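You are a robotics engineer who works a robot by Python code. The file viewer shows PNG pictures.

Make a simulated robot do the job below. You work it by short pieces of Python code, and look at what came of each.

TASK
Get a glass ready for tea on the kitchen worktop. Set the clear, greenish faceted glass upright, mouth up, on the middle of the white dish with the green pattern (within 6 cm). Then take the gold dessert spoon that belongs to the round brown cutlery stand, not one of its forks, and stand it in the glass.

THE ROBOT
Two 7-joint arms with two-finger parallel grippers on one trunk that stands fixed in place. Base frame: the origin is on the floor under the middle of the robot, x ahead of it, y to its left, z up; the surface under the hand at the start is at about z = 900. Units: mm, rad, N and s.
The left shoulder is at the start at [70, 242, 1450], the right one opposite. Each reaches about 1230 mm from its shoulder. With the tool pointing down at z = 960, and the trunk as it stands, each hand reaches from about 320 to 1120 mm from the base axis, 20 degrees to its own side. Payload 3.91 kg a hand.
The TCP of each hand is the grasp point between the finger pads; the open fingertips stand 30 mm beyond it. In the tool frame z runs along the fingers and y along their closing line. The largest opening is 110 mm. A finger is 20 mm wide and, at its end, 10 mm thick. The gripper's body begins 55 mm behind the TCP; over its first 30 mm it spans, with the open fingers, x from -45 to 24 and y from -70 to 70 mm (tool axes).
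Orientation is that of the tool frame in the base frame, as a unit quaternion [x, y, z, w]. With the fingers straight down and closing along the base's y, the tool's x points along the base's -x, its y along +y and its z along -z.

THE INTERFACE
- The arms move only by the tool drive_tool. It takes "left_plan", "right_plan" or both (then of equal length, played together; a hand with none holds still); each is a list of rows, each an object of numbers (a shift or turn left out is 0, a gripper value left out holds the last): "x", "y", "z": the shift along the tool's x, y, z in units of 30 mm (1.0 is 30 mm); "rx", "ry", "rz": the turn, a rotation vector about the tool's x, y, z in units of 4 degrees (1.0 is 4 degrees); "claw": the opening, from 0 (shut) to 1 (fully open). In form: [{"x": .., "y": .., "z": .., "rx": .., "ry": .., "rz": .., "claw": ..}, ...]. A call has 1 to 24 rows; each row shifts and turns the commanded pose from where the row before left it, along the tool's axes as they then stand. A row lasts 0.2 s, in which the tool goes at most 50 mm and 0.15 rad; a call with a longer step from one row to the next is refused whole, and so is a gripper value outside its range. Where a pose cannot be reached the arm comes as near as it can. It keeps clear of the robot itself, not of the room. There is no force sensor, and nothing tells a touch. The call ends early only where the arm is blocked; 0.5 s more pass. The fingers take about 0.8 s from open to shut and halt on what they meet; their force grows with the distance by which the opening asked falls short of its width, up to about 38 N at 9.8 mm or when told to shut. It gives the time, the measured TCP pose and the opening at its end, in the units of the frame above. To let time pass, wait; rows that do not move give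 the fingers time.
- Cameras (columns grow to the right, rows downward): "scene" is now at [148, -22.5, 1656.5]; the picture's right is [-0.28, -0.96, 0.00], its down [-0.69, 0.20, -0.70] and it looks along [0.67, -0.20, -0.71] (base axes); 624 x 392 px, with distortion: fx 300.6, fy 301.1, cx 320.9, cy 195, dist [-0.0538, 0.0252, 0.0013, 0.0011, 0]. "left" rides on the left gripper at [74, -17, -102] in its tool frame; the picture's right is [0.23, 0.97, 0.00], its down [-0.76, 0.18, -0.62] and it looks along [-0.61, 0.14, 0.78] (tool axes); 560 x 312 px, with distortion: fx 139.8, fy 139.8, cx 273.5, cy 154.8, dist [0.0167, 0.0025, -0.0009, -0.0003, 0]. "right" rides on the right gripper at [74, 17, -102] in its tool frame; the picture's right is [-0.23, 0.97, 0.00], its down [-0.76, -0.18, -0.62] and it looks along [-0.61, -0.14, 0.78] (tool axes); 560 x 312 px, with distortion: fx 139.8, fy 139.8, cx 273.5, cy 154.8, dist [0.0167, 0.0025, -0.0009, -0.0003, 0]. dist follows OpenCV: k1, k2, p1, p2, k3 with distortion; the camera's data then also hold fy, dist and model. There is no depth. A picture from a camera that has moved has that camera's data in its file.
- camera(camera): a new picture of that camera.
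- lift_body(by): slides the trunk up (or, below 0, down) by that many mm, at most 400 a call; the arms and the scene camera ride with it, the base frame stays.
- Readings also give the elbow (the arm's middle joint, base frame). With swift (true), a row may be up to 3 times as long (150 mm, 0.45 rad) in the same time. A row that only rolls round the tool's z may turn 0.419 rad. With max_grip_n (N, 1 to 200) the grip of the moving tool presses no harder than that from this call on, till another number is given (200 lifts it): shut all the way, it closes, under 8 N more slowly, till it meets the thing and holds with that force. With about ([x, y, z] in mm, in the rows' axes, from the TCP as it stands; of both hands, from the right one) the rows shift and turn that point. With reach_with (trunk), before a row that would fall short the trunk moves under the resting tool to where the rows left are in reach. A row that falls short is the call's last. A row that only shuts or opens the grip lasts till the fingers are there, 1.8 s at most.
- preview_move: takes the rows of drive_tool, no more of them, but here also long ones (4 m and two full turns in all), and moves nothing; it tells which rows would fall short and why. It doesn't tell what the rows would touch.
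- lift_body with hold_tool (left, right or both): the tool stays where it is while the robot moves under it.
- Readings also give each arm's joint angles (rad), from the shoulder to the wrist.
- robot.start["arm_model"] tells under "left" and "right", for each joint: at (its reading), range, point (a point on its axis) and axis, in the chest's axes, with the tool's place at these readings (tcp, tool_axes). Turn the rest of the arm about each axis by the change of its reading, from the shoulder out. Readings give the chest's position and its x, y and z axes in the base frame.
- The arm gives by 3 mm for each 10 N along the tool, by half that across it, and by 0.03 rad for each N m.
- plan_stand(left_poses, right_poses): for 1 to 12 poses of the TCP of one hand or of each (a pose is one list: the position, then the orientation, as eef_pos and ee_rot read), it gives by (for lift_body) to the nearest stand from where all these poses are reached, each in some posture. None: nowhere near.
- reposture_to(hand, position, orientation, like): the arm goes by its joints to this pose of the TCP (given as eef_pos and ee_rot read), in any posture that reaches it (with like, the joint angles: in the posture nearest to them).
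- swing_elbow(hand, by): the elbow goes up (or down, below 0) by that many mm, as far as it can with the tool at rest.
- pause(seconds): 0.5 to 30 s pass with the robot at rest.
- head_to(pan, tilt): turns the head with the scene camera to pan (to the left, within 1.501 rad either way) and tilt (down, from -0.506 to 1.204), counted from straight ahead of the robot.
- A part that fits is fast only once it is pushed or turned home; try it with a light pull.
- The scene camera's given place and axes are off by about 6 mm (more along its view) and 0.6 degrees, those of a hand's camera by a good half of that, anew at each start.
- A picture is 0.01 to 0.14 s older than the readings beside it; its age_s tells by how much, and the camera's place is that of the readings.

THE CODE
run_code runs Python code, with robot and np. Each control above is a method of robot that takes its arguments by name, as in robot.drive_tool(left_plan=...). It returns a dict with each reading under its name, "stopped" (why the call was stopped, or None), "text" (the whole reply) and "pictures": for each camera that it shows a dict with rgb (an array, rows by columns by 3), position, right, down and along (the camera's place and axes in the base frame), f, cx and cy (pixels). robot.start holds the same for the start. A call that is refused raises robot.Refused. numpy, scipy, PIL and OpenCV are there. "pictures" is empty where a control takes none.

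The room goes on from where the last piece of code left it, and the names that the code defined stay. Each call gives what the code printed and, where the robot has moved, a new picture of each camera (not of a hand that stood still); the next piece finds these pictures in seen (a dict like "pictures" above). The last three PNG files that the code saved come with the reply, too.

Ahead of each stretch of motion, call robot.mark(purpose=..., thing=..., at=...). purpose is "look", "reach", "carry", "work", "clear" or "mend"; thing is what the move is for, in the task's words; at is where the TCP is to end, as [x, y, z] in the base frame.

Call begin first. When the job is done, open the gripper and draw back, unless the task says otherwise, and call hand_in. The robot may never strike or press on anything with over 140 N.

Request:
begin()

```text
The code runs in /workdir/runs/start0.
clock: 0.0
left_eef_pos: [760.7, 80.6, 1288.4]
left_ee_rot: [0.0, 1.0, 0.001, 0.001]
left_width: 110.0
left_joint angles: [1.557, 0.625, -1.485, 1.824, -1.571, 1.646, -1.943]
left_elbow: [533.1, 528.0, 1448.1]
right_eef_pos: [586.7, -481.4, 1365.1]
right_ee_rot: [0.0, 1.0, 0.0, -0.001]
right_width: 110.0
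right_joint angles: [2.562, -0.223, 2.423, 2.136, -2.379, -0.817, -1.136]
right_elbow: [383.0, -147.3, 1882.8]
trunk travel left (down, up): [-895.0, 45.0]
chest position: [13.8, 1.6, 1449.8]
chest axes: [[1.0, 0.0, -0.0097], [0.0, 1.0, -0.0008], [0.0097, 0.0008, 1.0]]
head pan, tilt: [-0.283, 0.787]
at 0 s; pictures: scene, right, left
```

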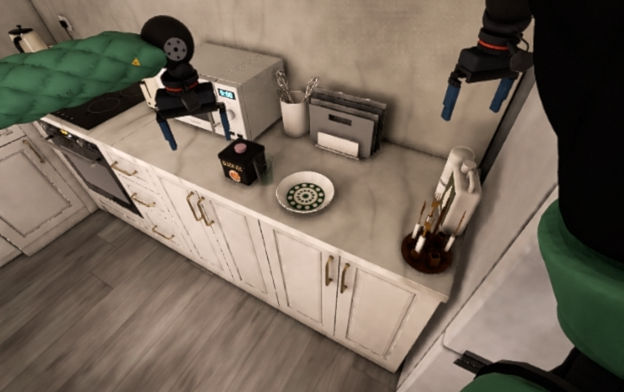

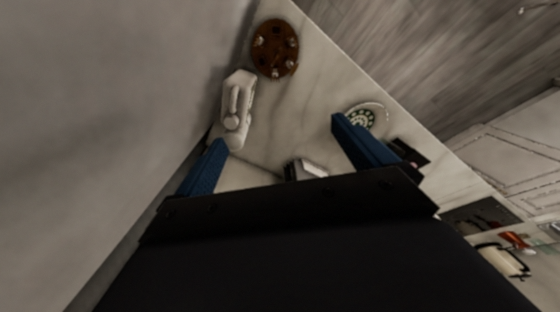

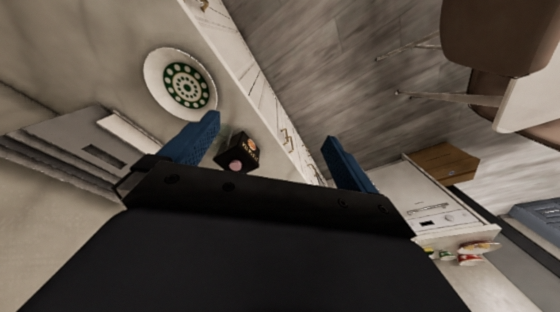

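```python
from PIL import Image
import cv2, json
print(robot.start.keys())
P=robot.start['pictures']
for k,v in P.items():
    print(k,{a:(b if a!='rgb' else b.shape) for a,b in v.items()})
def crop(pic,box,s,name):
    im=Image.fromarray(pic['rgb']).crop(box)
    im=im.resize((im.width*s,im.height*s),Image.BICUBIC); im.save(name)
crop(P['scene'],(200,110,350,230),7,'a.png')
crop(P['scene'],(380,130,500,290),6,'b.png')
crop(P['left'],(130,30,300,190),6,'c.png')
print(robot.start['arm_model'])
```

```text
dict_keys(['stopped', 'text', 'clock', 'left_eef_pos', 'left_ee_rot', 'left_width', 'left_joint angles', 'left_elbow', 'right_eef_pos', 'right_ee_rot', 'right_width', 'right_joint angles', 'right_elbow', 'trunk travel left (down, up)', 'chest position', 'chest axes', 'head pan, tilt', 'pictures', 'arm_model'])
scene {'position': array([ 148. ,  -22.5, 1656.5]), 'right': array([-0.2788, -0.9603,  0.0035]), 'down': array([-0.6873,  0.197 , -0.6991]), 'along': array([ 0.6707, -0.1973, -0.715 ]), 'f': 300.6, 'cx': 320.9, 'cy': 195.0, 'fy': 301.1, 'dist': array([-0.0538,  0.0252,  0.0013,  0.0011,  0.    ]), 'model': 'radial', 'age_s': 0.04, 'rgb': (392, 624, 3)}
right {'position': array([ 514.8, -464.2, 1466.4]), 'right': array([0.2284, 0.9736, 0.    ]), 'down': array([ 0.7616, -0.1786,  0.623 ]), 'along': array([ 0.6065, -0.1423, -0.7823]), 'f': 139.8, 'cx': 273.5, 'cy': 154.8, 'fy': 139.8, 'dist': array([ 0.0167,  0.0025, -0.0009, -0.0003,  0.    ]), 'model': 'radial', 'age_s': 0.031, 'rgb': (312, 560, 3)}
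left {'position': array([ 685.5,   62.9, 1389.7]), 'right': array([-2.297e-01,  9.732e-01, -5.000e-04]), 'down': array([0.7625, 0.1803, 0.6213]), 'along': array([ 0.6048,  0.1424, -0.7836]), 'f': 139.8, 'cx': 273.5, 'cy': 154.8, 'fy': 139.8, 'dist': array([ 0.0167,  0.0025, -0.0009, -0.0003,  0.    ]), 'model': 'radial', 'age_s': 0.045, 'rgb': (312, 560, 3)}
{'left': {'at': [1.55718, 0.6257, -1.4844, 1.82439, -1.5701, 1.64637, -1.94273], 'range': [[-1.15192, 2.96706], [-0.40143, 2.56563], [-2.56563, 2.56563], [0.03491, 2.51327], [-2.86234, 2.86234], [-2.00713, 2.00713], [-3.00197, 3.00197]], 'point': [[56.0, 154.7, 1.4], [56.0, 241.3, 1.5], [187.5, 336.4, 1.1], [516.0, 528.1, 3.2], [608.3, 393.2, 16.8], [731.1, 78.0, 44.5], [732.2, 78.0, -10.5]], 'axis': [[0.0, -1.0, -0.0008], [0.0039, -0.0008, 1.0], [-0.8106, -0.5856, 0.0027], [0.0467, -0.0692, -0.9965], [-0.3617, 0.9287, -0.0814], [0.9311, 0.3642, 0.0177], [-0.0186, -0.001, 0.9998]], 'slides': [False, False, False, False, False, False, False], 'tcp': [734.7, 78.2, -145.5], 'tool_axes': [[-0.9998, -0.001, -0.0186], [-0.001, 1.0, 0.001], [0.0186, 0.001, -0.9998]]}, 'right': {'at': [2.56249, -0.22288, 2.42217, 2.13593, -2.37836, -0.81716, -1.13603], 'range': [[-1.15192, 2.96706], [-0.40143, 2.56563], [-2.56563, 2.56563], [0.03491, 2.51327], [-2.86234, 2.86234], [-2.00713, 2.00713], [-3.00197, 3.00197]], 'point': [[56.0, -157.0, 1.2], [56.0, -243.7, 1.1], [141.3, -207.9, 134.4], [366.8, -148.3, 434.9], [448.5, -259.6, 346.5], [557.0, -483.9, 115.9], [558.0, -483.8, 60.9]], 'axis': [[0.0, -1.0, -0.0008], [0.8422, 0.0004, -0.5392], [0.5258, 0.2205, 0.8215], [0.4653, 0.734, -0.4948], [0.3198, -0.6606, -0.6792], [-0.9068, -0.4213, -0.0171], [0.0184, 0.0011, -0.9998]], 'slides': [False, False, False, False, False, False, False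], 'tcp': [560.5, -483.7, -74.0], 'tool_axes': [[-0.9998, -0.0002, -0.0184], [-0.0002, 1.0, 0.0011], [0.0184, 0.0011, -0.9998]]}}
at 0 s; pictures: a.png, b.png, c.png
```

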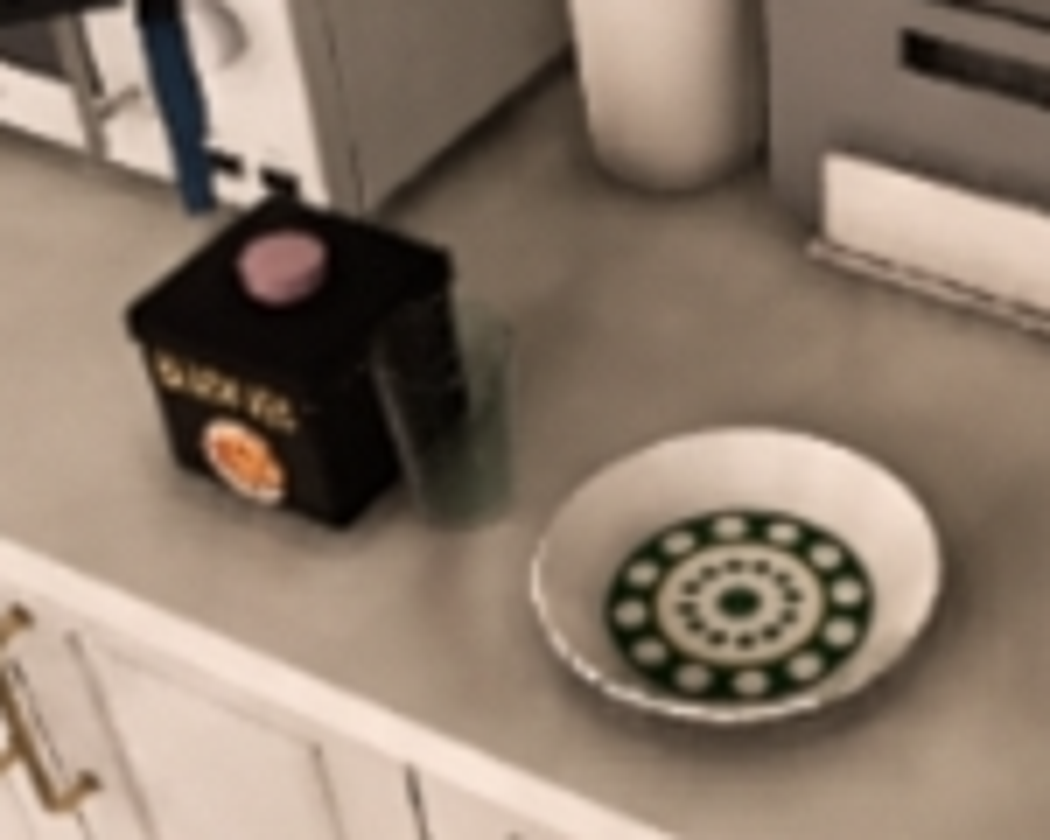

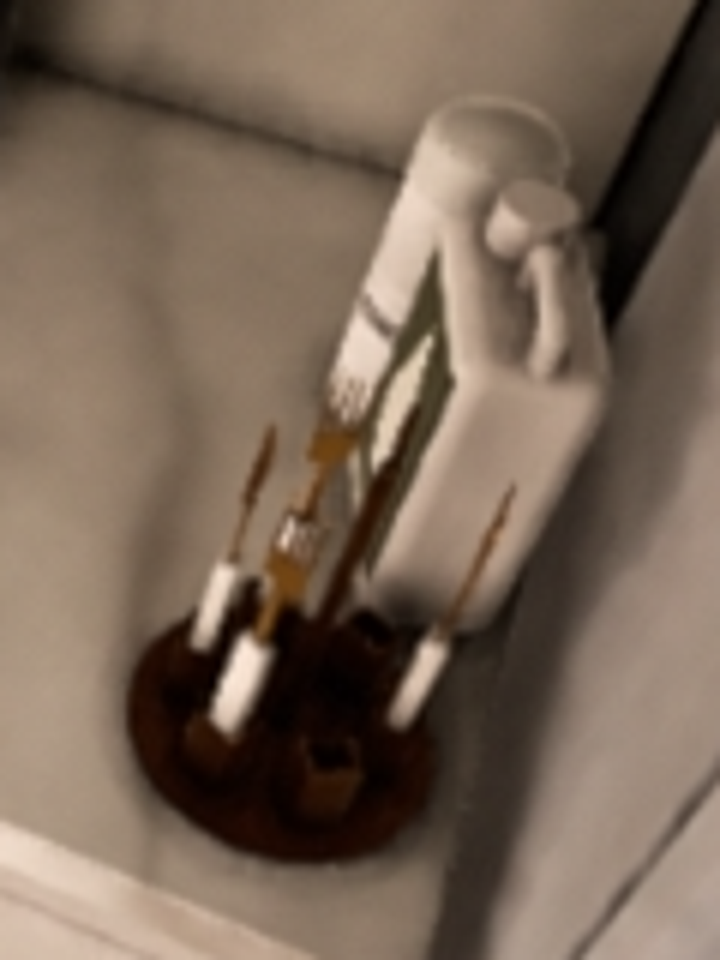

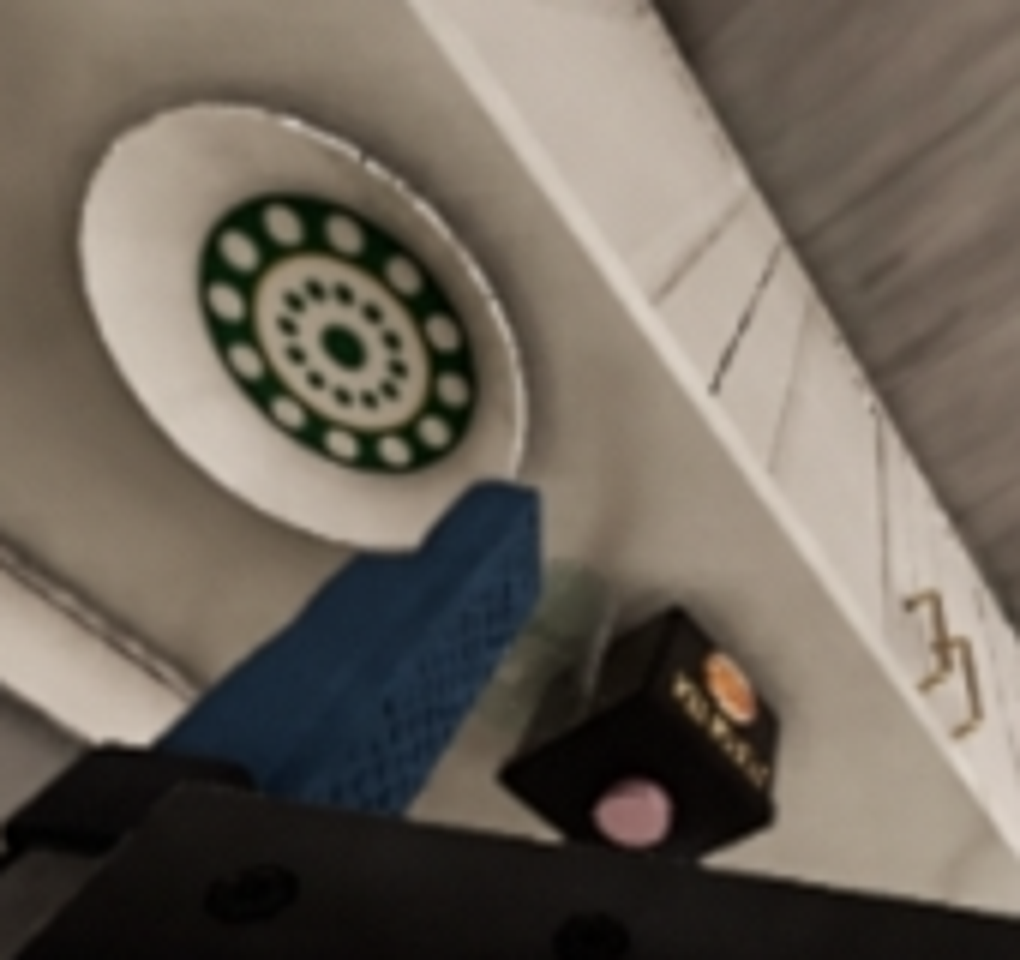

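```python
from scipy.spatial.transform import Rotation as Rot
def K(p): return np.array([[p['f'],0,p['cx']],[0,p.get('fy',p['f']),p['cy']],[0,0,1.]])
def CR(p): return np.array([p['right'],p['down'],p['along']],float)
def ray(p,u,v):
    n=cv2.undistortPoints(np.array([[[u,v]]],float),K(p),np.array(p['dist'],float))[0,0]
    d=CR(p).T@np.array([n[0],n[1],1.]); return d/np.linalg.norm(d)
def onz(p,u,v,z):
    d=ray(p,u,v); o=np.array(p['position']); return o+d*(z-o[2])/d[2]
def proj(p,X):
    X=np.atleast_2d(np.array(X,float)); c=(X-p['position'])@CR(p).T
    uv,_=cv2.projectPoints(c,np.zeros(3),np.zeros(3),K(p),np.array(p['dist'],float)); return uv[:,0]
def tri(obs):
    A=np.zeros((3,3));b=np.zeros(3)
    for p,u,v in obs:
        d=ray(p,u,v);M=np.eye(3)-np.outer(d,d);A+=M;b+=M@p['position']
    X=np.linalg.solve(A,b)
    return X,[np.round(proj(p,X)[0]-[u,v],1) for p,u,v in obs]
def avg(cam,n=8):
    ps=[robot.camera(camera=cam)['pictures'][cam] for i in range(n)]
    p=dict(ps[-1]); p['rgb']=np.clip(np.mean([q['rgb'].astype(float) for q in ps],0)+.5,0,255).astype(np.uint8); return p
from PIL import ImageDraw
def crop(pic,box,s,name,gamma=1,pts=None,grid=10,lines=None):
    a=pic['rgb'].astype(float)/255
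    a=(a**gamma*255).astype(np.uint8)
    im=Image.fromarray(a).crop(box)
    im=im.resize((im.width*s,im.height*s),Image.BICUBIC)
    d=ImageDraw.Draw(im)
    f=lambda u,v:((u-box[0]+.5)*s,(v-box[1]+.5)*s)
    if grid:
        for u in range(-(-box[0]//grid)*grid,box[2],grid):
            x=f(u,0)[0]; d.line([x,0,x,8],fill=(255,255,0)); d.text((x+2,8),str(u),fill=(255,255,0))
        for v in range(-(-box[1]//grid)*grid,box[3],grid):
            y=f(0,v)[1]; d.line([0,y,8,y],fill=(255,255,0)); d.text((10,y-4),str(v),fill=(255,255,0))
    if pts is not None:
        for u,v in pts:
            x,y=f(u,v); d.ellipse([x-1.5,y-1.5,x+1.5,y+1.5],fill=(255,0,0))
    if lines is not None:
        for L in lines: d.line([f(u,v) for u,v in L],fill=(0,255,255))
    im.save(name)
S0=avg('scene');L0=avg('left');R0=avg('right')
crop(S0,(215,125,295,200),12,'a.png',.7)
crop(S0,(390,170,470,285),9,'b.png',.6)
crop(R0,(210,5,310,160),7,'c.png',.6)
X,e=tri([(S0,200+740/7-.5,110+601/7-.5),(L0,130+343/6-.5,30+346/6-.5)]);print(X,e)
print(tri([(S0,200+283/7-.5,110+257/7-.5),(L0,130+633/6-.5,30+818/6-.5)]))
print(tri([(S0,200+343/7-.5,110+527/7-.5),(L0,130+678/6-.5,30+606/6-.5)]))
```

```text
[ 852.08982869 -173.22901424  919.36206894] [array([-0.1,  0.1]), array([-0.2,  0.1])]
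(array([1040.42796195,    9.21054401, 1031.20021545]), [array([ 0.1, -0.1]), array([ 0.2, -0.1])])
(array([964.19536157,   7.54376304, 914.9852395 ]), [array([ 0., -0.]), array([ 0.1, -0. ])])
at 0 s; pictures: a.png, b.png, c.png
```

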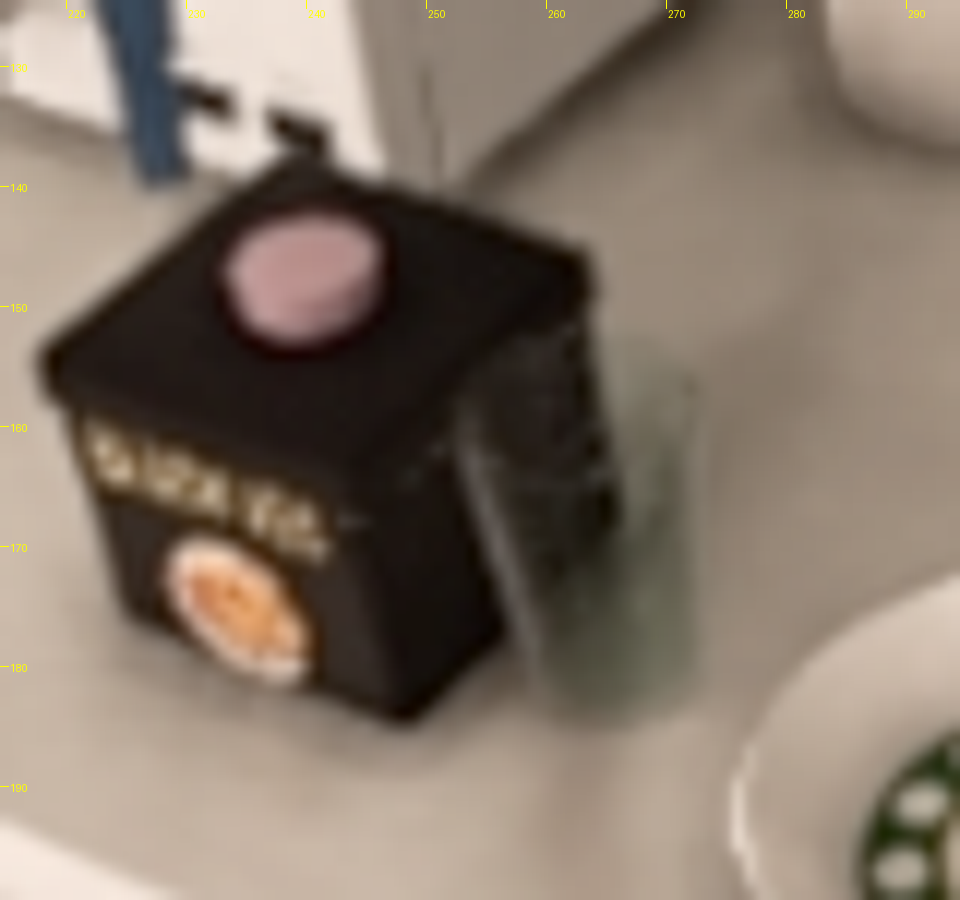

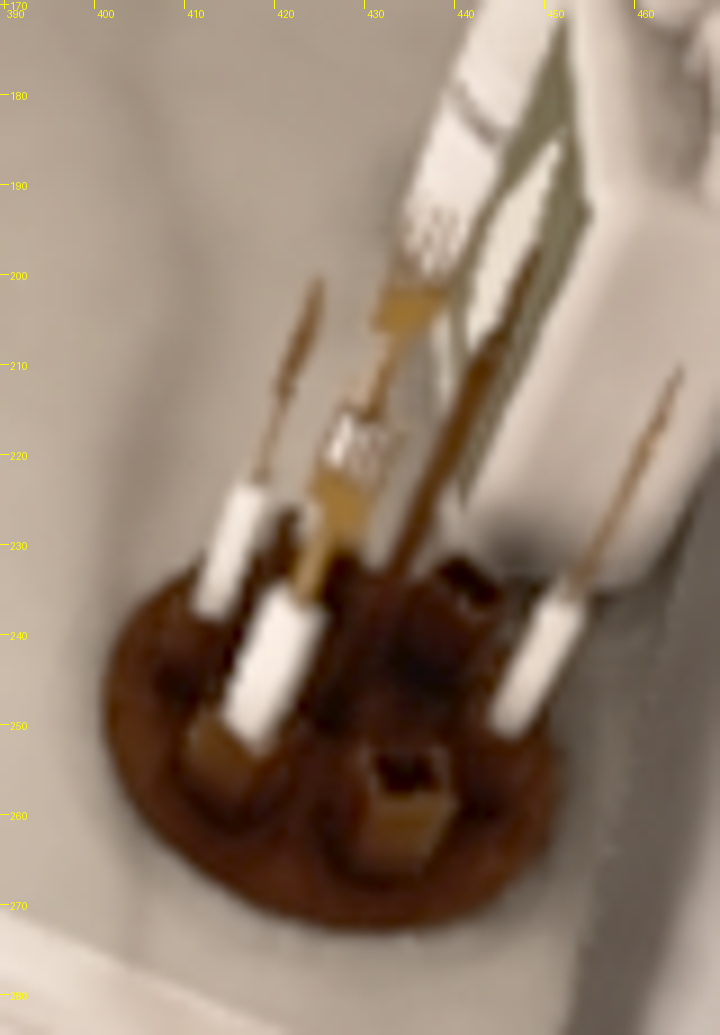

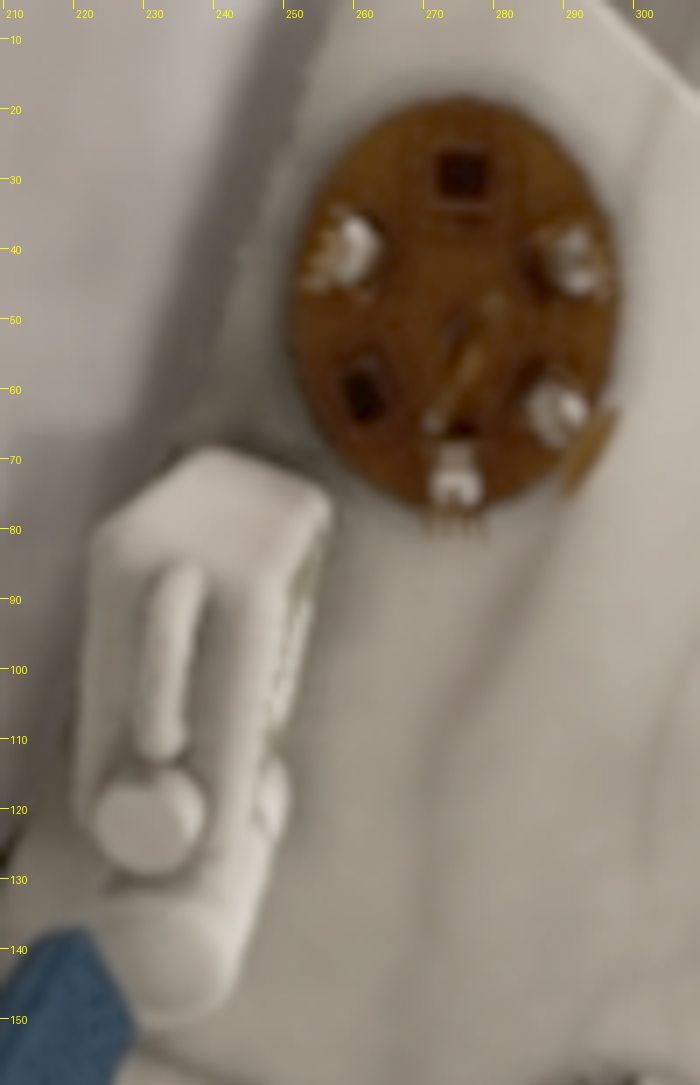

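```python
np.set_printoptions(precision=1,suppress=True,linewidth=160)
for z in (900,905,912):
    print(z,'glass base',onz(S0,265.5,179.3,z),'stand',onz(S0,426.5,250.5,z+10),onz(R0,274.5,46.5,z+10))
print('sock1 top',tri([(S0,434.3,255.3),(R0,275.5,29.5)]))
print('sock2 top',tri([(S0,441.3,234.3),(R0,261.3,61)]))
print('spoon handle top',tri([(S0,417.5,224.5),(R0,291,63)]))
print('spoon tip',tri([(S0,425,200),(R0,294.5,69.5)]))
print('fork far tip',tri([(S0,438,194),(R0,274.5,80)]))
print('fork right tip',tri([(S0,465,210.5),(R0,254.5,41)]))
print('fork near tip',tri([(S0,430,217),(R0,293,42)]))
print('post top',tri([(S0,447,203),(R0,276,56)]))
print('jug cap',tri([(S0,380+537/6-.5,130+205/6-.5),(R0,230,122)]))
print('dish',tri([(S0,200+740/7-.5,110+601/7-.5),(R0,362.5,119.5)]))
crop(R0,(320,80,440,180),8,'c.png',.7)
crop(L0,(195,105,275,185),12,'a.png',.7)
crop(S0,(0,0,624,392),2,'b.png',.7,grid=50)
```

```text
900 glass base [992.6 -56.1 900. ] stand [ 541.7 -465.3  910. ] [ 526.1 -463.6  910. ]
905 glass base [987.1 -55.9 905. ] stand [ 539.  -462.3  915. ] [ 526.  -463.6  915. ]
912 glass base [979.2 -55.5 912. ] stand [ 535.4 -458.2  922. ] [ 525.9 -463.6  922. ]
sock1 top (array([ 493.7, -451.1,  958.8]), [array([1.1, 0.5]), array([0.9, 0.9])])
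sock2 top (array([ 551.1, -508.1,  959.2]), [array([0.9, 0.4]), array([0.7, 0.7])])
spoon handle top (array([ 570. , -426.5, 1010.1]), [array([0.6, 0.4]), array([0.5, 0.6])])
spoon tip (array([ 574. , -427.3, 1102.9]), [array([1.2, 0.8]), array([1.1, 1.2])])
fork far tip (array([ 585.4, -474.7, 1099.7]), [array([1.6, 0.9]), array([1.5, 1.4])])
fork right tip (array([ 507.8, -497.3, 1113.8]), [array([1.5, 0.5]), array([1.6, 1.4])])
fork near tip (array([ 528.4, -421.2, 1088.9]), [array([2. , 1.1]), array([1.9, 2. ])])
post top (array([ 538.8, -462.8, 1119. ]), [array([0.8, 0.4]), array([0.8, 0.8])])
jug cap (array([ 652.9, -611.9, 1118.3]), [array([1.8, 0.7]), array([1.7, 1. ])])
dish (array([ 833.5, -170.7,  936.6]), [array([0.3, 0.5]), array([0.3, 0.4])])
at 0 s; pictures: c.png, a.png, b.png
```

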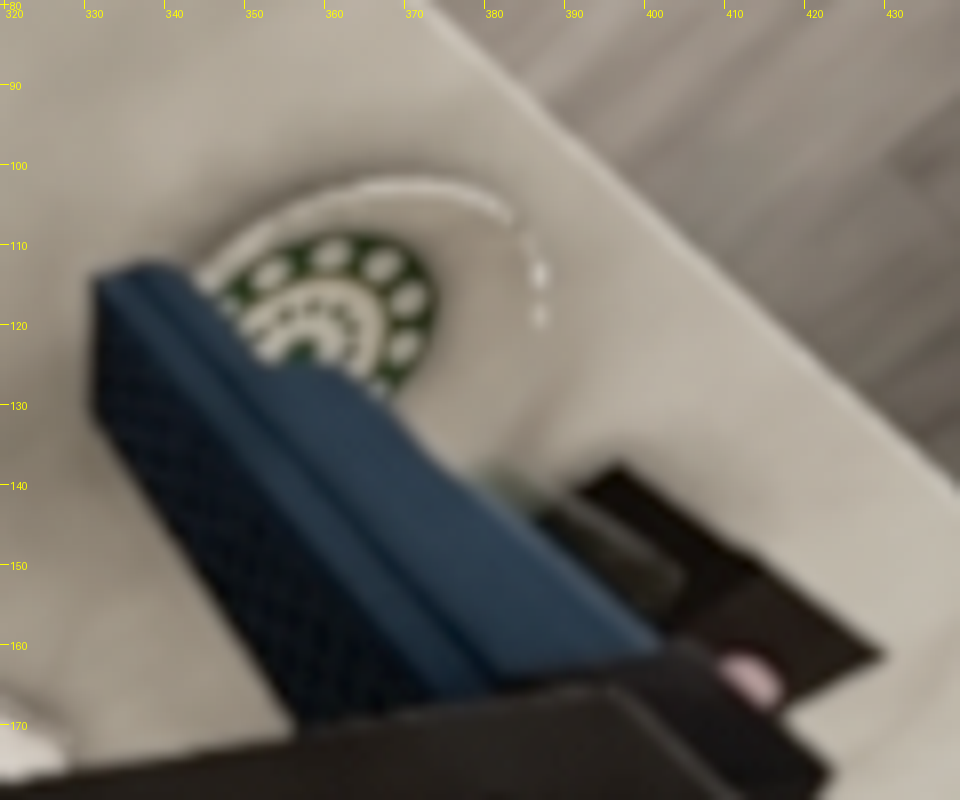

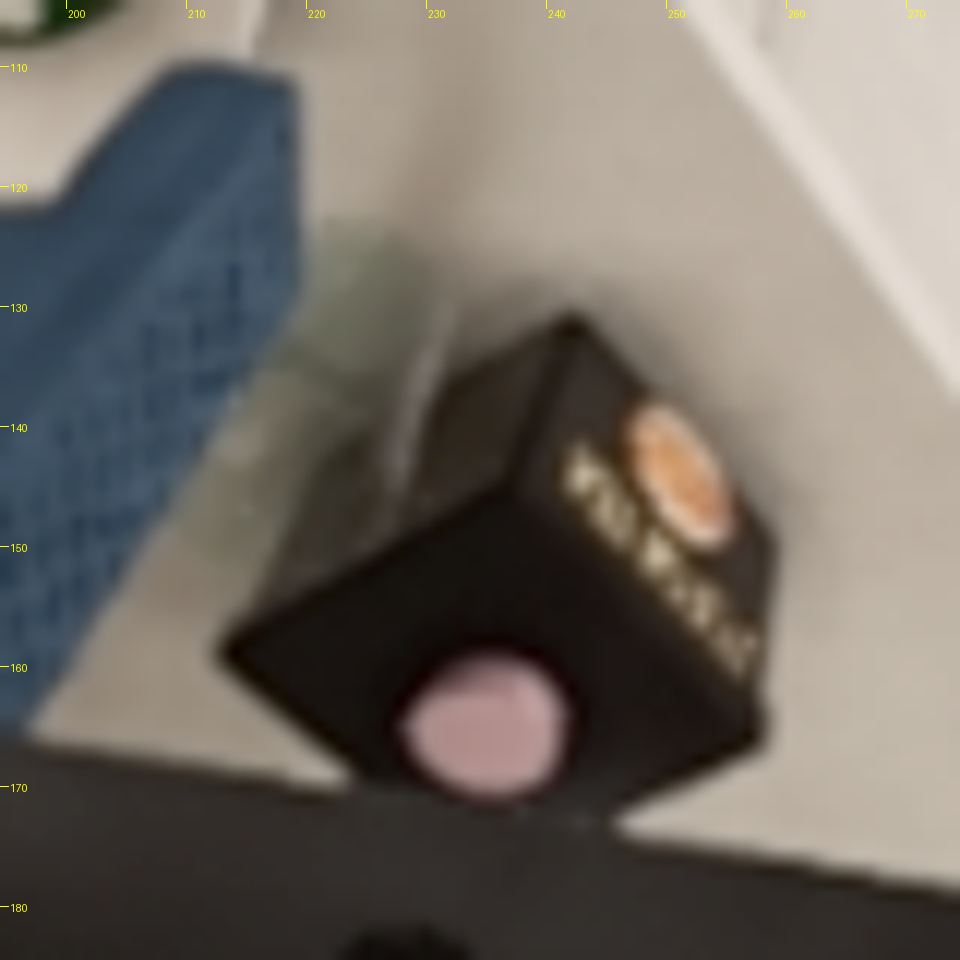

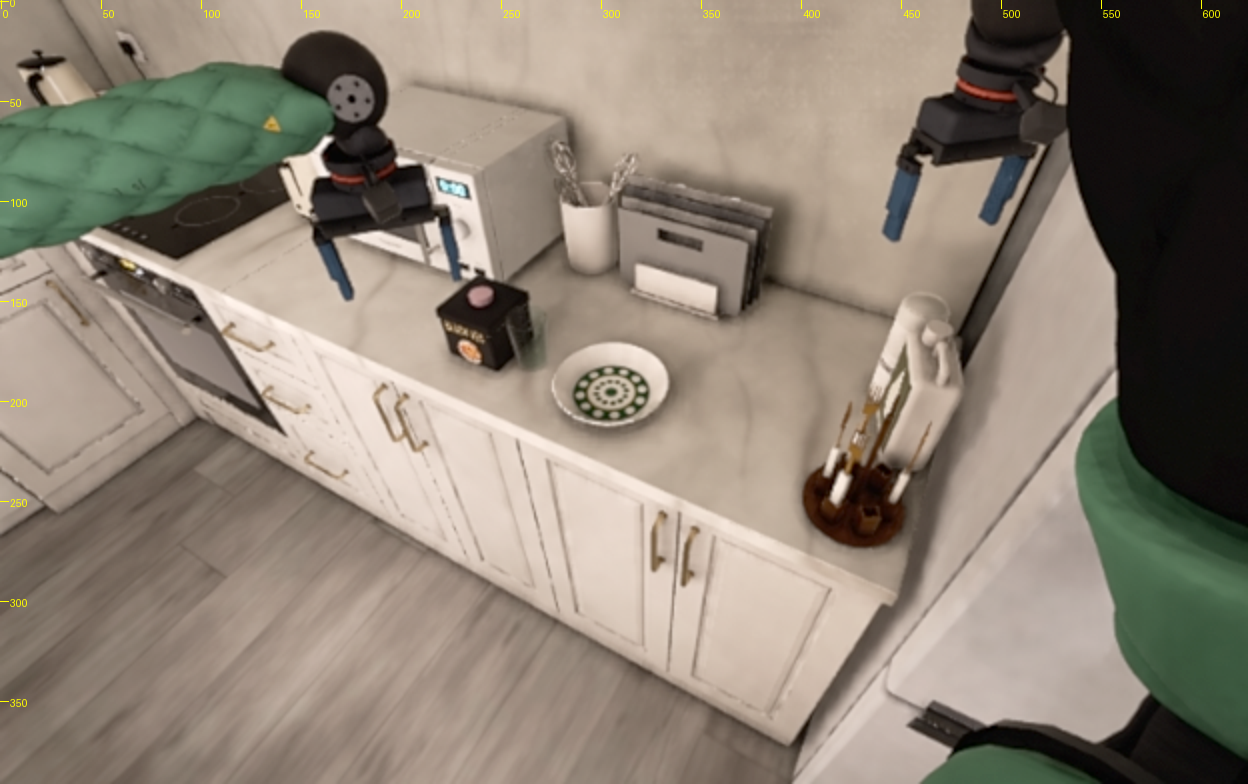

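```python
print('box right',tri([(S0,263.3,146.5),(L0,212.5,159)]))
print('box left',tri([(S0,217.5,154.5),(L0,258.5,166)]))
print('box front',tri([(S0,245,163),(L0,237,146)]))
print('box fb',tri([(S0,248.3,184.6),(L0,242.3,130.3),(R0,397,137)]))
print('box lb',tri([(S0,224.6,175.5),(L0,259.3,149.5)]))
print('glass top',tri([(S0,262.7,158),(L0,219,144)]))
print('glass base',tri([(S0,265.5,179.3),(L0,224.5,128.5)]))
print('dish',tri([(S0,200+740/7-.5,110+601/7-.5),(L0,130+343/6-.5,30+346/6-.5),(R0,358,124.3)]))
for uv in [(445,295),(300,229),(200,185),(110,146)]: print('edge',onz(S0,*uv,908))
for uv in [(296,5),(310,18)]: print('edgeR',onz(R0,*uv,908))
for uv in [(371,80),(440,140)]: print('edgeR',onz(R0,*uv,908))
for uv in [(252,105),(275,137)]: print('edgeL',onz(L0,*uv,908))
crop(S0,(135,10,245,160),6,'a.png',.5)
crop(S0,(425,0,545,130),7,'b.png',.5)
AM=robot.start['arm_model']['left']
chestP=np.array(robot.start['chest position']);chestA=np.array(robot.start['chest axes'])
def fk(q,chestP=chestP,chestA=chestA):
    R=np.eye(3);t=np.zeros(3);pts=[]
    for i in range(7):
        a=np.array(AM['axis'][i]);p=np.array(AM['point'][i])
        pts.append(R@p+t)
        Ri=Rot.from_rotvec(a/np.linalg.norm(a)*(q[i]-AM['at'][i])).as_matrix()
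        t=t+R@(p-Ri@p);R=R@Ri
    tcp=R@np.array(AM['tcp'])+t; Rt=R@np.array(AM['tool_axes']).T
    W=chestA.T
    return W@tcp+chestP,W@Rt,np.array(pts)@W.T+chestP
print(fk(robot.start['left_joint angles']))
```

```text
box right (array([1041.4,  -71. , 1013.8]), [array([ 0.2, -0.4]), array([ 0.4, -0.3])])
box left (array([1040.2,   90.2, 1012.6]), [array([ 0.1, -0. ]), array([ 0.1, -0. ])])
box front (array([ 974.4,    4.4, 1005.5]), [array([-0.3,  0.3]), array([-0.4,  0.1])])
box fb (array([970.2,   6.6, 910.2]), [array([ 0.5, -0. ]), array([0.1, 0.9]), array([ 0.2, -0.7])])
box lb (array([1034.5,   85.7,  919. ]), [array([ 0.4, -0.1]), array([ 0.3, -0. ])])
glass top (array([ 982. ,  -55.8, 1005.4]), [array([-0.7,  0.8]), array([-1. ,  0.5])])
glass base (array([964.6, -55.6, 925.7]), [array([ 0.2, -0.1]), array([ 0.2, -0.1])])
dish (array([ 857.2, -175.5,  915.6]), [array([ 0.2, -0.2]), array([-0.1,  1.3]), array([ 0.2, -1.1])])
edge [ 403.5 -442.4  908. ]
edge [ 725.2 -124.5  908. ]
edge [1020.   178.5  908. ]
edge [1377.5  551.6  908. ]
edgeR [ 454.8 -387.1  908. ]
edgeR [ 488.6 -351.6  908. ]
edgeR [ 697.  -151.8  908. ]
edgeR [1038.9  199.7  908. ]
edgeL [862.7  29.  908. ]
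edgeL [967.7 135.4 908. ]
(array([ 747.2,   79.4, 1296.7]), array([[-1., -0.,  0.],
       [-0.,  1.,  0.],
       [-0.,  0., -1.]]), array([[  69.8,  156.3, 1450.5],
       [  69.8,  242.9, 1450.6],
       [ 201.4,  337.9, 1448.8],
       [ 530. ,  529.4, 1447.5],
       [ 622.4,  394.5, 1460.2],
       [ 745.4,   79.2, 1486.7],
       [ 746. ,   79.2, 1431.7]]))
at 0 s; pictures: a.png, b.png
```

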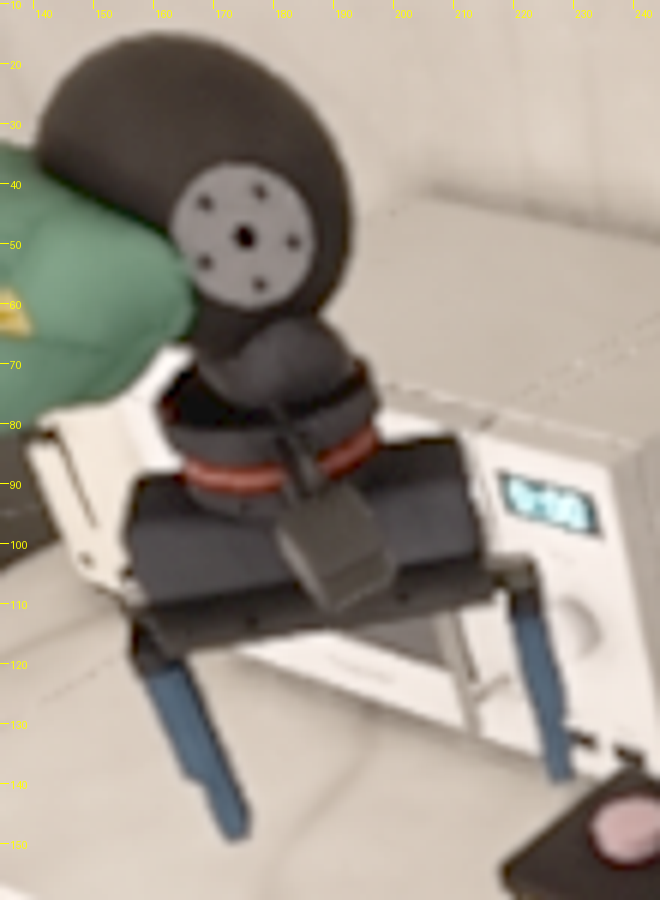

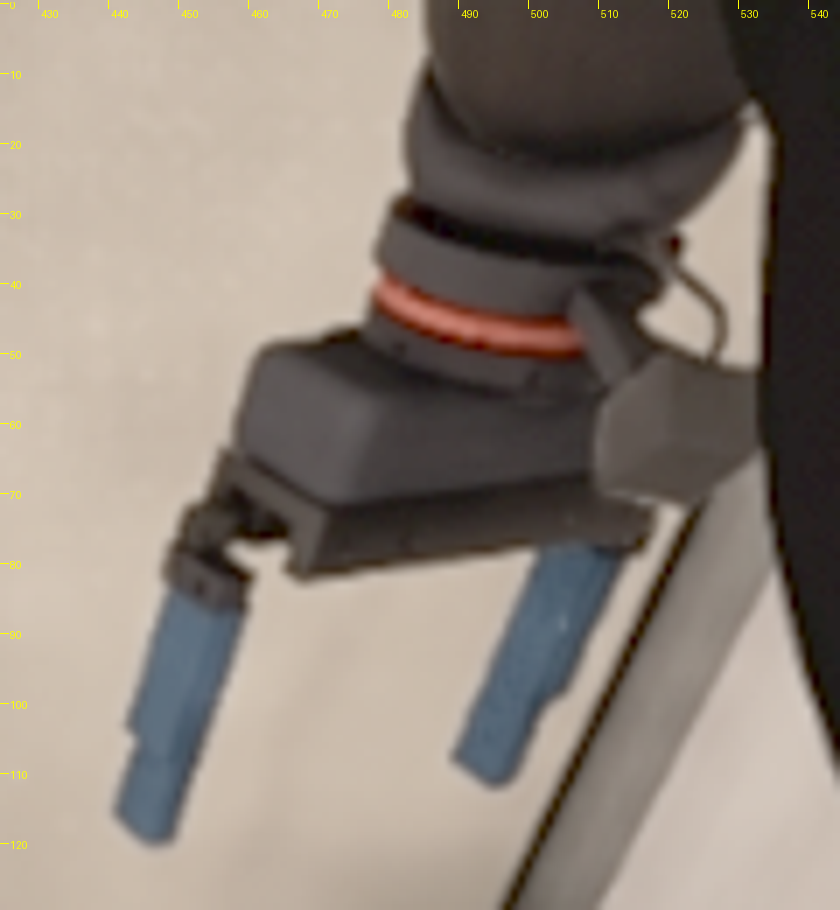

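```python
from scipy.optimize import least_squares
def pose(r,h='left'): return np.array(r[h+'_eef_pos'],float),Rot.from_quat(r[h+'_ee_rot']).as_matrix()
pL,RL=pose(robot.start); pR,RR=pose(robot.start,'right')
for p,R in ((pL,RL),(pR,RR)):
    print(proj(S0,[p+R@[0,60,30],p+R@[0,-60,30]]))
tilt=Rot.from_rotvec([0,0.0095,0]).as_matrix()
def FK(q):
    p,R,pts=fk(q); return tilt@p,tilt@R,pts@tilt.T
print(FK(robot.start['left_joint angles'])[:2])
lo,hi=np.array(AM['range']).T
def ik(p,R,q0,w=3):
    def f(q):
        a,b,_=FK(q); return np.r_[a-p,300*Rot.from_matrix(b@R.T).as_rotvec(),w*(q-q0)]
    s=least_squares(f,np.clip(q0,lo+.03,hi-.03),bounds=(lo+.02,hi-.02)); return s.x,np.linalg.norm(s.fun[:6])
def Rdown(yaw): return Rot.from_euler('z',yaw,degrees=True).as_matrix()@np.diag([-1.,1,-1])
def Rside(head,pitch,roll=0):
    # fingers point along heading, pitched down; roll 0 = camera on top
    h,pt=np.radians([head,pitch]); z=np.array([np.cos(h)*np.cos(pt),np.sin(h)*np.cos(pt),-np.sin(pt)])
    x=np.array([np.cos(h)*np.sin(pt),np.sin(h)*np.sin(pt),np.cos(pt)]); y=np.cross(z,x)
    return np.c_[x,y,z]@Rot.from_euler('z',roll,degrees=True).as_matrix()
def follow(q,ways,n=8):
    for name,p,R in ways:
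        p0,R0_,_=FK(q); rv=Rot.from_matrix(R0_.T@R).as_rotvec()
        for t in np.linspace(0,1,n+1)[1:]:
            q,e=ik(p0+(np.array(p)-p0)*t,R0_@Rot.from_rotvec(rv*t).as_matrix(),q)
        print(name,np.round(q,2).tolist(),'err %.1f'%e,'elbow',FK(q)[2][3],'wrist',FK(q)[2][5])
    return q
q=np.array(robot.start['left_joint angles'])
q=follow(q,[('pre',[985,-56,1090],Rdown(43)),('grasp',[985,-56,990],Rdown(43)),('place',[857,-175,1000],Rdown(43)),('up',[857,-175,1100],Rdown(43))])
print(Rot.from_matrix(Rdown(43).T@Rside(-137,10)).magnitude()*57.3,Rot.from_matrix(Rdown(43).T@Rside(-137,10,180)).magnitude()*57.3)
q=follow(q,[('pre',[640,-360,1000],Rside(-137,10)),('grasp',[570,-426,970],Rside(-137,10)),('lift',[570,-426,1040],Rside(-137,10))])
for sg in (1,-1):
    follow(q,[('mid',[700,-330,1150],Rside(-100,5,sg*90)),('over',[857,-175,1200],Rside(-60,0,sg*180)),('in',[857,-175,1060],Rside(-60,0,sg*180))])
```

```text
[[174.1 145.5]
 [228.2 136.7]]
[[449.  118.4]
 [497.7 110.7]]
(array([ 759.5,   79.4, 1289.5]), array([[-1., -0., -0.],
       [-0.,  1.,  0.],
       [ 0.,  0., -1.]]))
pre [1.39, 0.13, -1.56, 0.92, -1.72, 1.45, -1.59] err 0.0 elbow [ 614.9  274.4 1346.9] wrist [ 984.9  -56.  1280. ]
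grasp [1.3, 0.08, -1.59, 0.8, -1.75, 1.35, -1.65] err 0.0 elbow [ 603.7  246.5 1297.1] wrist [ 985.  -56. 1180.]
place [1.29, 0.07, -1.62, 1.14, -1.81, 1.38, -1.29] err 0.0 elbow [ 601.9  243.7 1291.1] wrist [ 857. -175. 1190.]
up [1.38, 0.1, -1.57, 1.23, -1.75, 1.48, -1.26] err 0.0 elbow [ 614.4  259.9 1341.1] wrist [ 857. -175. 1290.]
80.00589291142008 180.01325905069513
pre [0.81, -0.08, -1.15, 1.05, -1.05, 1.41, -1.59] err 0.0 elbow [ 479.   166.3 1087. ] wrist [ 776.9 -232.4 1033. ]
grasp [0.75, -0.15, -1.2, 1.04, -1.1, 1.31, -1.6] err 0.0 elbow [ 449.1  126.  1066.9] wrist [ 706.9 -298.4 1003. ]
lift [0.79, -0.13, -1.19, 1.17, -1.1, 1.29, -1.47] err 0.0 elbow [ 466.9  140.9 1080.3] wrist [ 706.9 -298.4 1073. ]
mid [0.69, 0.05, -0.91, 1.52, -1.4, 0.87, -2.64] err 0.0 elbow [ 440.6  243.2 1041.8] wrist [ 732.8 -143.6 1166.6]
over [0.91, 0.38, -1.14, 1.64, -2.34, 0.16, -2.98] err 0.0 elbow [ 498.   411.1 1143.4] wrist [ 761.9  -10.5 1199.9]
in [0.87, 0.36, -1.29, 1.47, -2.38, -0.08, -2.98] err 0.0 elbow [ 483.3  401.1 1119.6] wrist [ 761.9  -10.5 1059.9]
mid [0.99, 0.2, -1.33, 1.52, -0.86, 0.54, 0.26] err 0.0 elbow [ 534.2  315.9 1157.4] wrist [ 732.8 -143.5 1166.5]
over [1.04, 0.42, -1.32, 1.64, -0.09, -0.1, 1.17] err 0.0 elbow [ 525.1  430.5 1197.3] wrist [ 761.9  -10.5 1200.1]
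in [0.81, 0.34, -1.2, 1.47, -0.21, 0.06, 1.06] err 0.0 elbow [ 468.   392.9 1098.2] wrist [ 761.9  -10.5 1060.1]
at 0 s; pictures: none, as the robot has not moved
```

```python
from scipy.interpolate import CubicSpline, PchipInterpolator
from scipy.spatial.transform import RotationSpline
CMD=[pL.copy(),RL.copy()]
def path(ways,n=None,v=170.,w=0.5,claw=None):
    """smooth path through poses; returns poses per row"""
    Ps=np.array([CMD[0]]+[np.array(p,float) for p,R in ways]); Rs=Rot.from_matrix(np.array([CMD[1]]+[R for p,R in ways]))
    d=[max(np.linalg.norm(Ps[i+1]-Ps[i])/v,(Rs[i].inv()*Rs[i+1]).magnitude()/w,1e-3) for i in range(len(ways))]
    s=np.r_[0,np.cumsum(d)]
    if n is None: n=int(np.ceil(s[-1]/0.2*1.25))+1
    t=(np.arange(n)+.5)/n; sp=np.minimum(1,np.minimum(t,1-t)/0.2+0.12); u=np.cumsum(sp)/sp.sum()*s[-1]
    fp=PchipInterpolator(s,Ps); fr=RotationSpline(s,Rs)
    return [(fp(x),fr(x).as_matrix()) for x in u]
def rows_of(poses,claws=None):
    p0,R0_=CMD; out=[]
    for i,(p,R) in enumerate(poses):
        d=R0_.T@(p-p0)/30; r=np.degrees(Rot.from_matrix(R0_.T@R).as_rotvec())/4
        row=dict(zip(['x','y','z','rx','ry','rz'],[float(a) for a in np.r_[d,r]]))
        if claws is not None and claws[i] is not None: row['claw']=float(claws[i])
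        out.append(row); p0,R0_=p,R
    return out
def go(poses,claws=None,**kw):
    global last
    last=robot.drive_tool(left_plan=rows_of(poses,claws),**kw)
    CMD[0],CMD[1]=np.array(poses[-1][0]),poses[-1][1]
    p,R=pose(last)
    print('stopped',last['stopped'],'t',last['clock'],'pos',p,'err',p-CMD[0],'rot err deg',np.degrees(Rot.from_matrix(R@CMD[1].T).as_rotvec()),'w',last['left_width'],'q',last['left_joint angles'],'elbow',last['left_elbow'],'chest',last['chest position'])
    return last
ps=path([([930,-25,1190],Rdown(32)),([982,-56,1090],Rdown(42))])
print(len(ps),robot.preview_move(left_plan=rows_of(ps))['text'])
robot.mark(purpose='reach',thing='the clear, greenish faceted glass',at=[982,-56,1090])
go(ps)
L1=avg('left');S1=avg('scene');r1=last
crop(L1,(170,20,390,190),5,'a.png',.7)
```

```text
14 every row is in reach
stopped None t 3.5 pos [ 977.9  -56.3 1090.6] err [-4.1 -0.3  0.6] rot err deg [-0.   0.1 -0.1] w 110.0 q [1.391, 0.143, -1.562, 0.96, -1.712, 1.45, -1.587] elbow [602.0, 281.9, 1353.8] chest [15.4, -1.0, 1449.3]
at 3 s; pictures: scene, left, a.png
```

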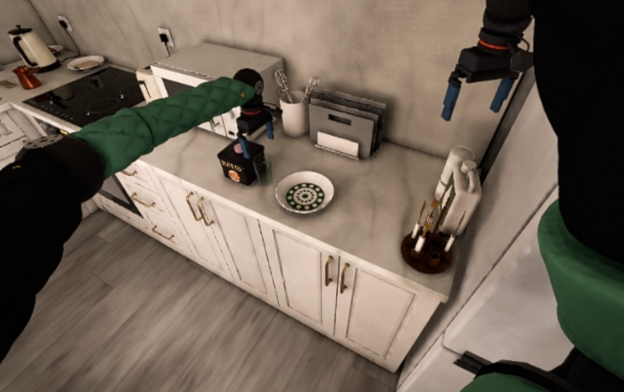

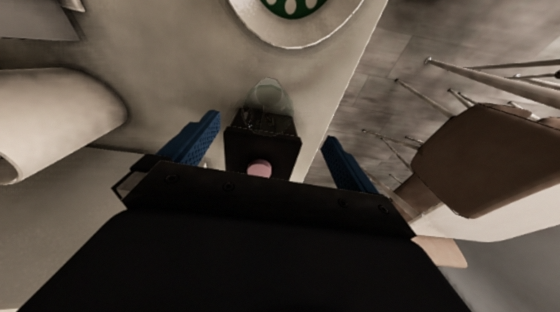

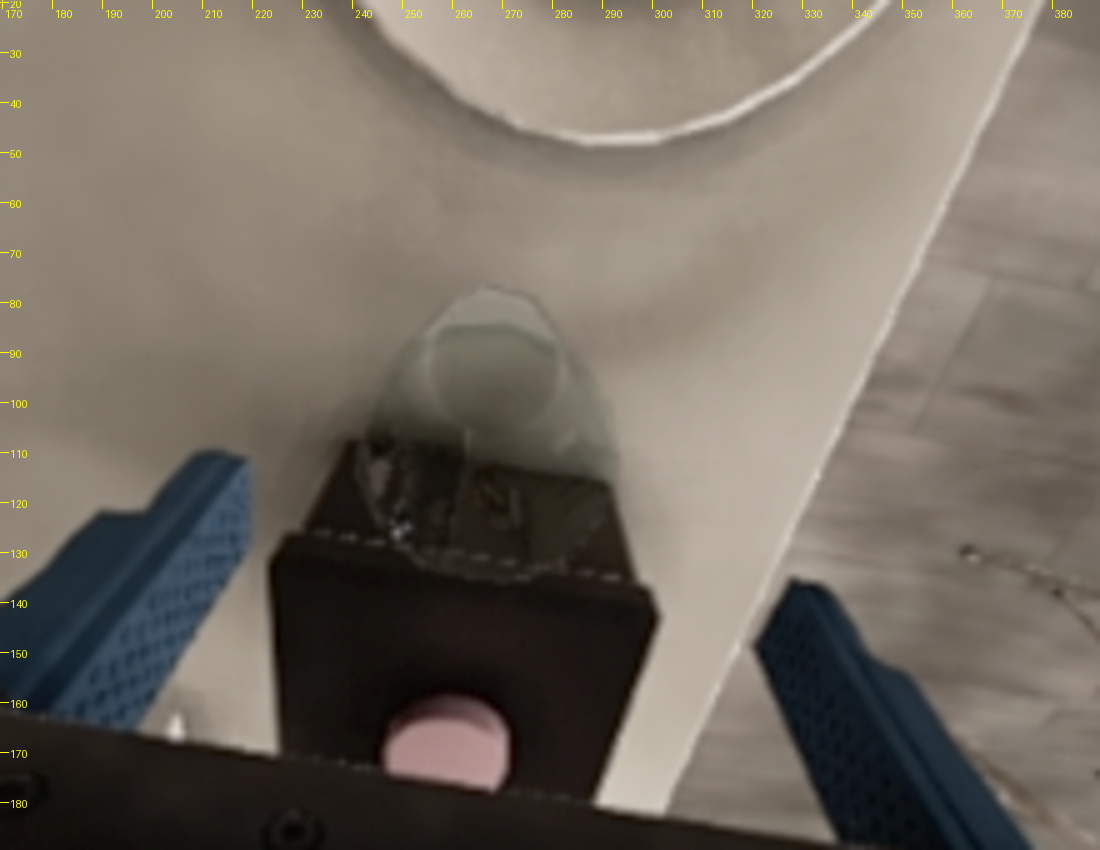

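```python
r=robot.camera(camera='left'); print(r['text']); print(L1['position'],r['pictures']['left']['position'],S1['position'])
L1=avg('left',16)
def enh(pic,box,s,name,lo_=0,hi_=200,g=.6,**kw):
    q=dict(pic); q['rgb']=(np.clip((pic['rgb'].astype(float)-lo_)/(hi_-lo_),0,1)*255).astype(np.uint8); crop(q,box,s,name,g,**kw)
enh(L1,(228,68,308,148),12,'a.png',0,150,.6)
crop(L1,(220,0,370,60),7,'b.png',.8)
```

```text
taken
[ 935.7 -120.4 1191.7] [ 935.7 -120.4 1191.7] [ 149.6  -25.2 1656.3]
at 3 s; pictures: a.png, b.png
```

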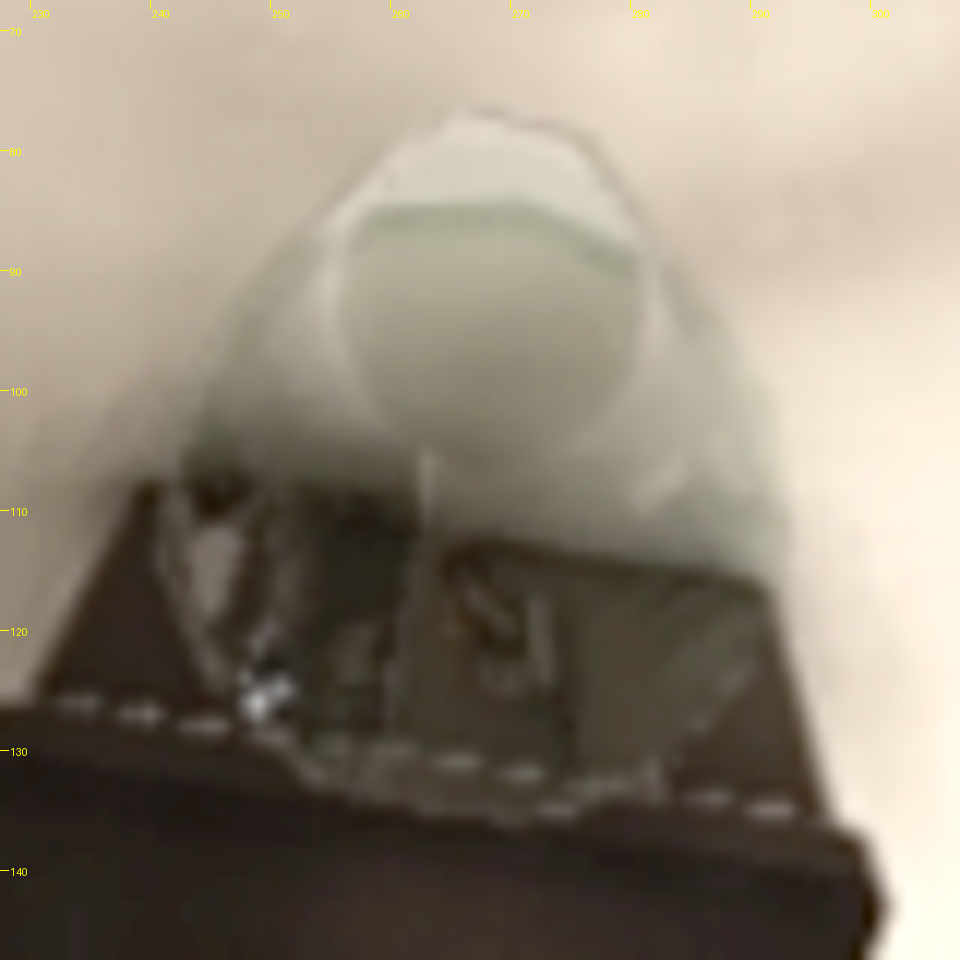

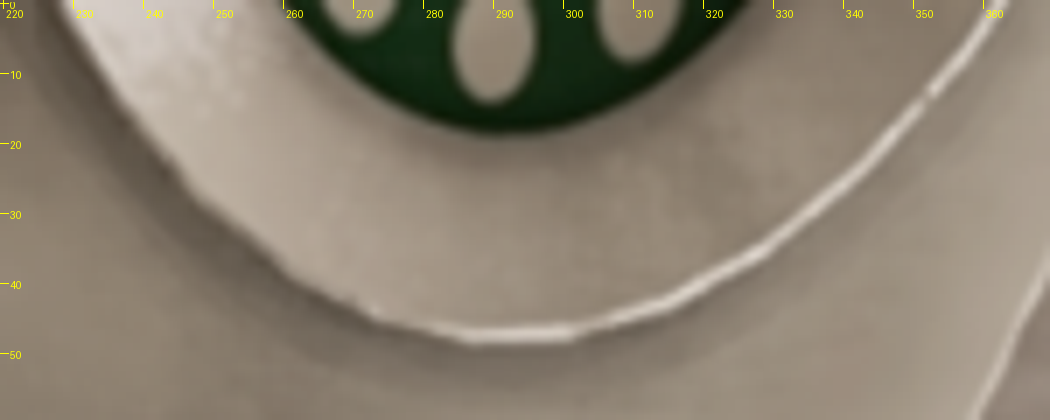

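```python
def corr(p,x):
    q=dict(p); C=CR(p); u,_,vt=np.linalg.svd(C); C=u@vt
    q['position']=np.array(p['position'])+C.T@x[:3]
    C2=Rot.from_rotvec(np.radians(x[3:6])).as_matrix()@C
    q['right'],q['down'],q['along']=C2; return q
def green_edge(p,c,n=36):
    g=p['rgb'].astype(float).mean(2); from scipy.ndimage import map_coordinates as mc
    out=[]
    for a in np.linspace(0,2*np.pi,n,endpoint=False):
        rr=np.linspace(c[3]-8,c[3]+9,70); uv=proj(p,np.c_[c[0]+rr*np.cos(a),c[1]+rr*np.sin(a),rr*0+c[2]])
        if uv.min()<1 or uv[:,1].max()>g.shape[0]-2: continue
        val=mc(g,[uv[:,1],uv[:,0]],order=1); i0=val[:45].argmin(); th=(val[i0]+val[-8:].mean())/2
        if val[-8:].mean()-val[i0]<35: continue
        i=i0+np.argmax(val[i0:]>th); out.append(uv[i])
    return np.array(out)
print(np.linalg.norm(onz(L0,130+198/6-.5,30+280/6-.5,917)-onz(L0,130+343/6-.5,30+346/6-.5,917)))
gS=green_edge(S0,[854,-174,917,63]);gL0=green_edge(L0,[854,-174,917,63]);gL1=green_edge(L1,[854,-174,917,63],72)
crop(S0,(270,165,340,220),12,'a.png',1,pts=gS);crop(L0,(138,40,228,130),10,'b.png',1,pts=gL0);crop(L1,(220,0,370,60),7,'c.png',.8,pts=gL1)
```

```text
65.2876374843821
at 3 s; pictures: a.png, b.png, c.png
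```

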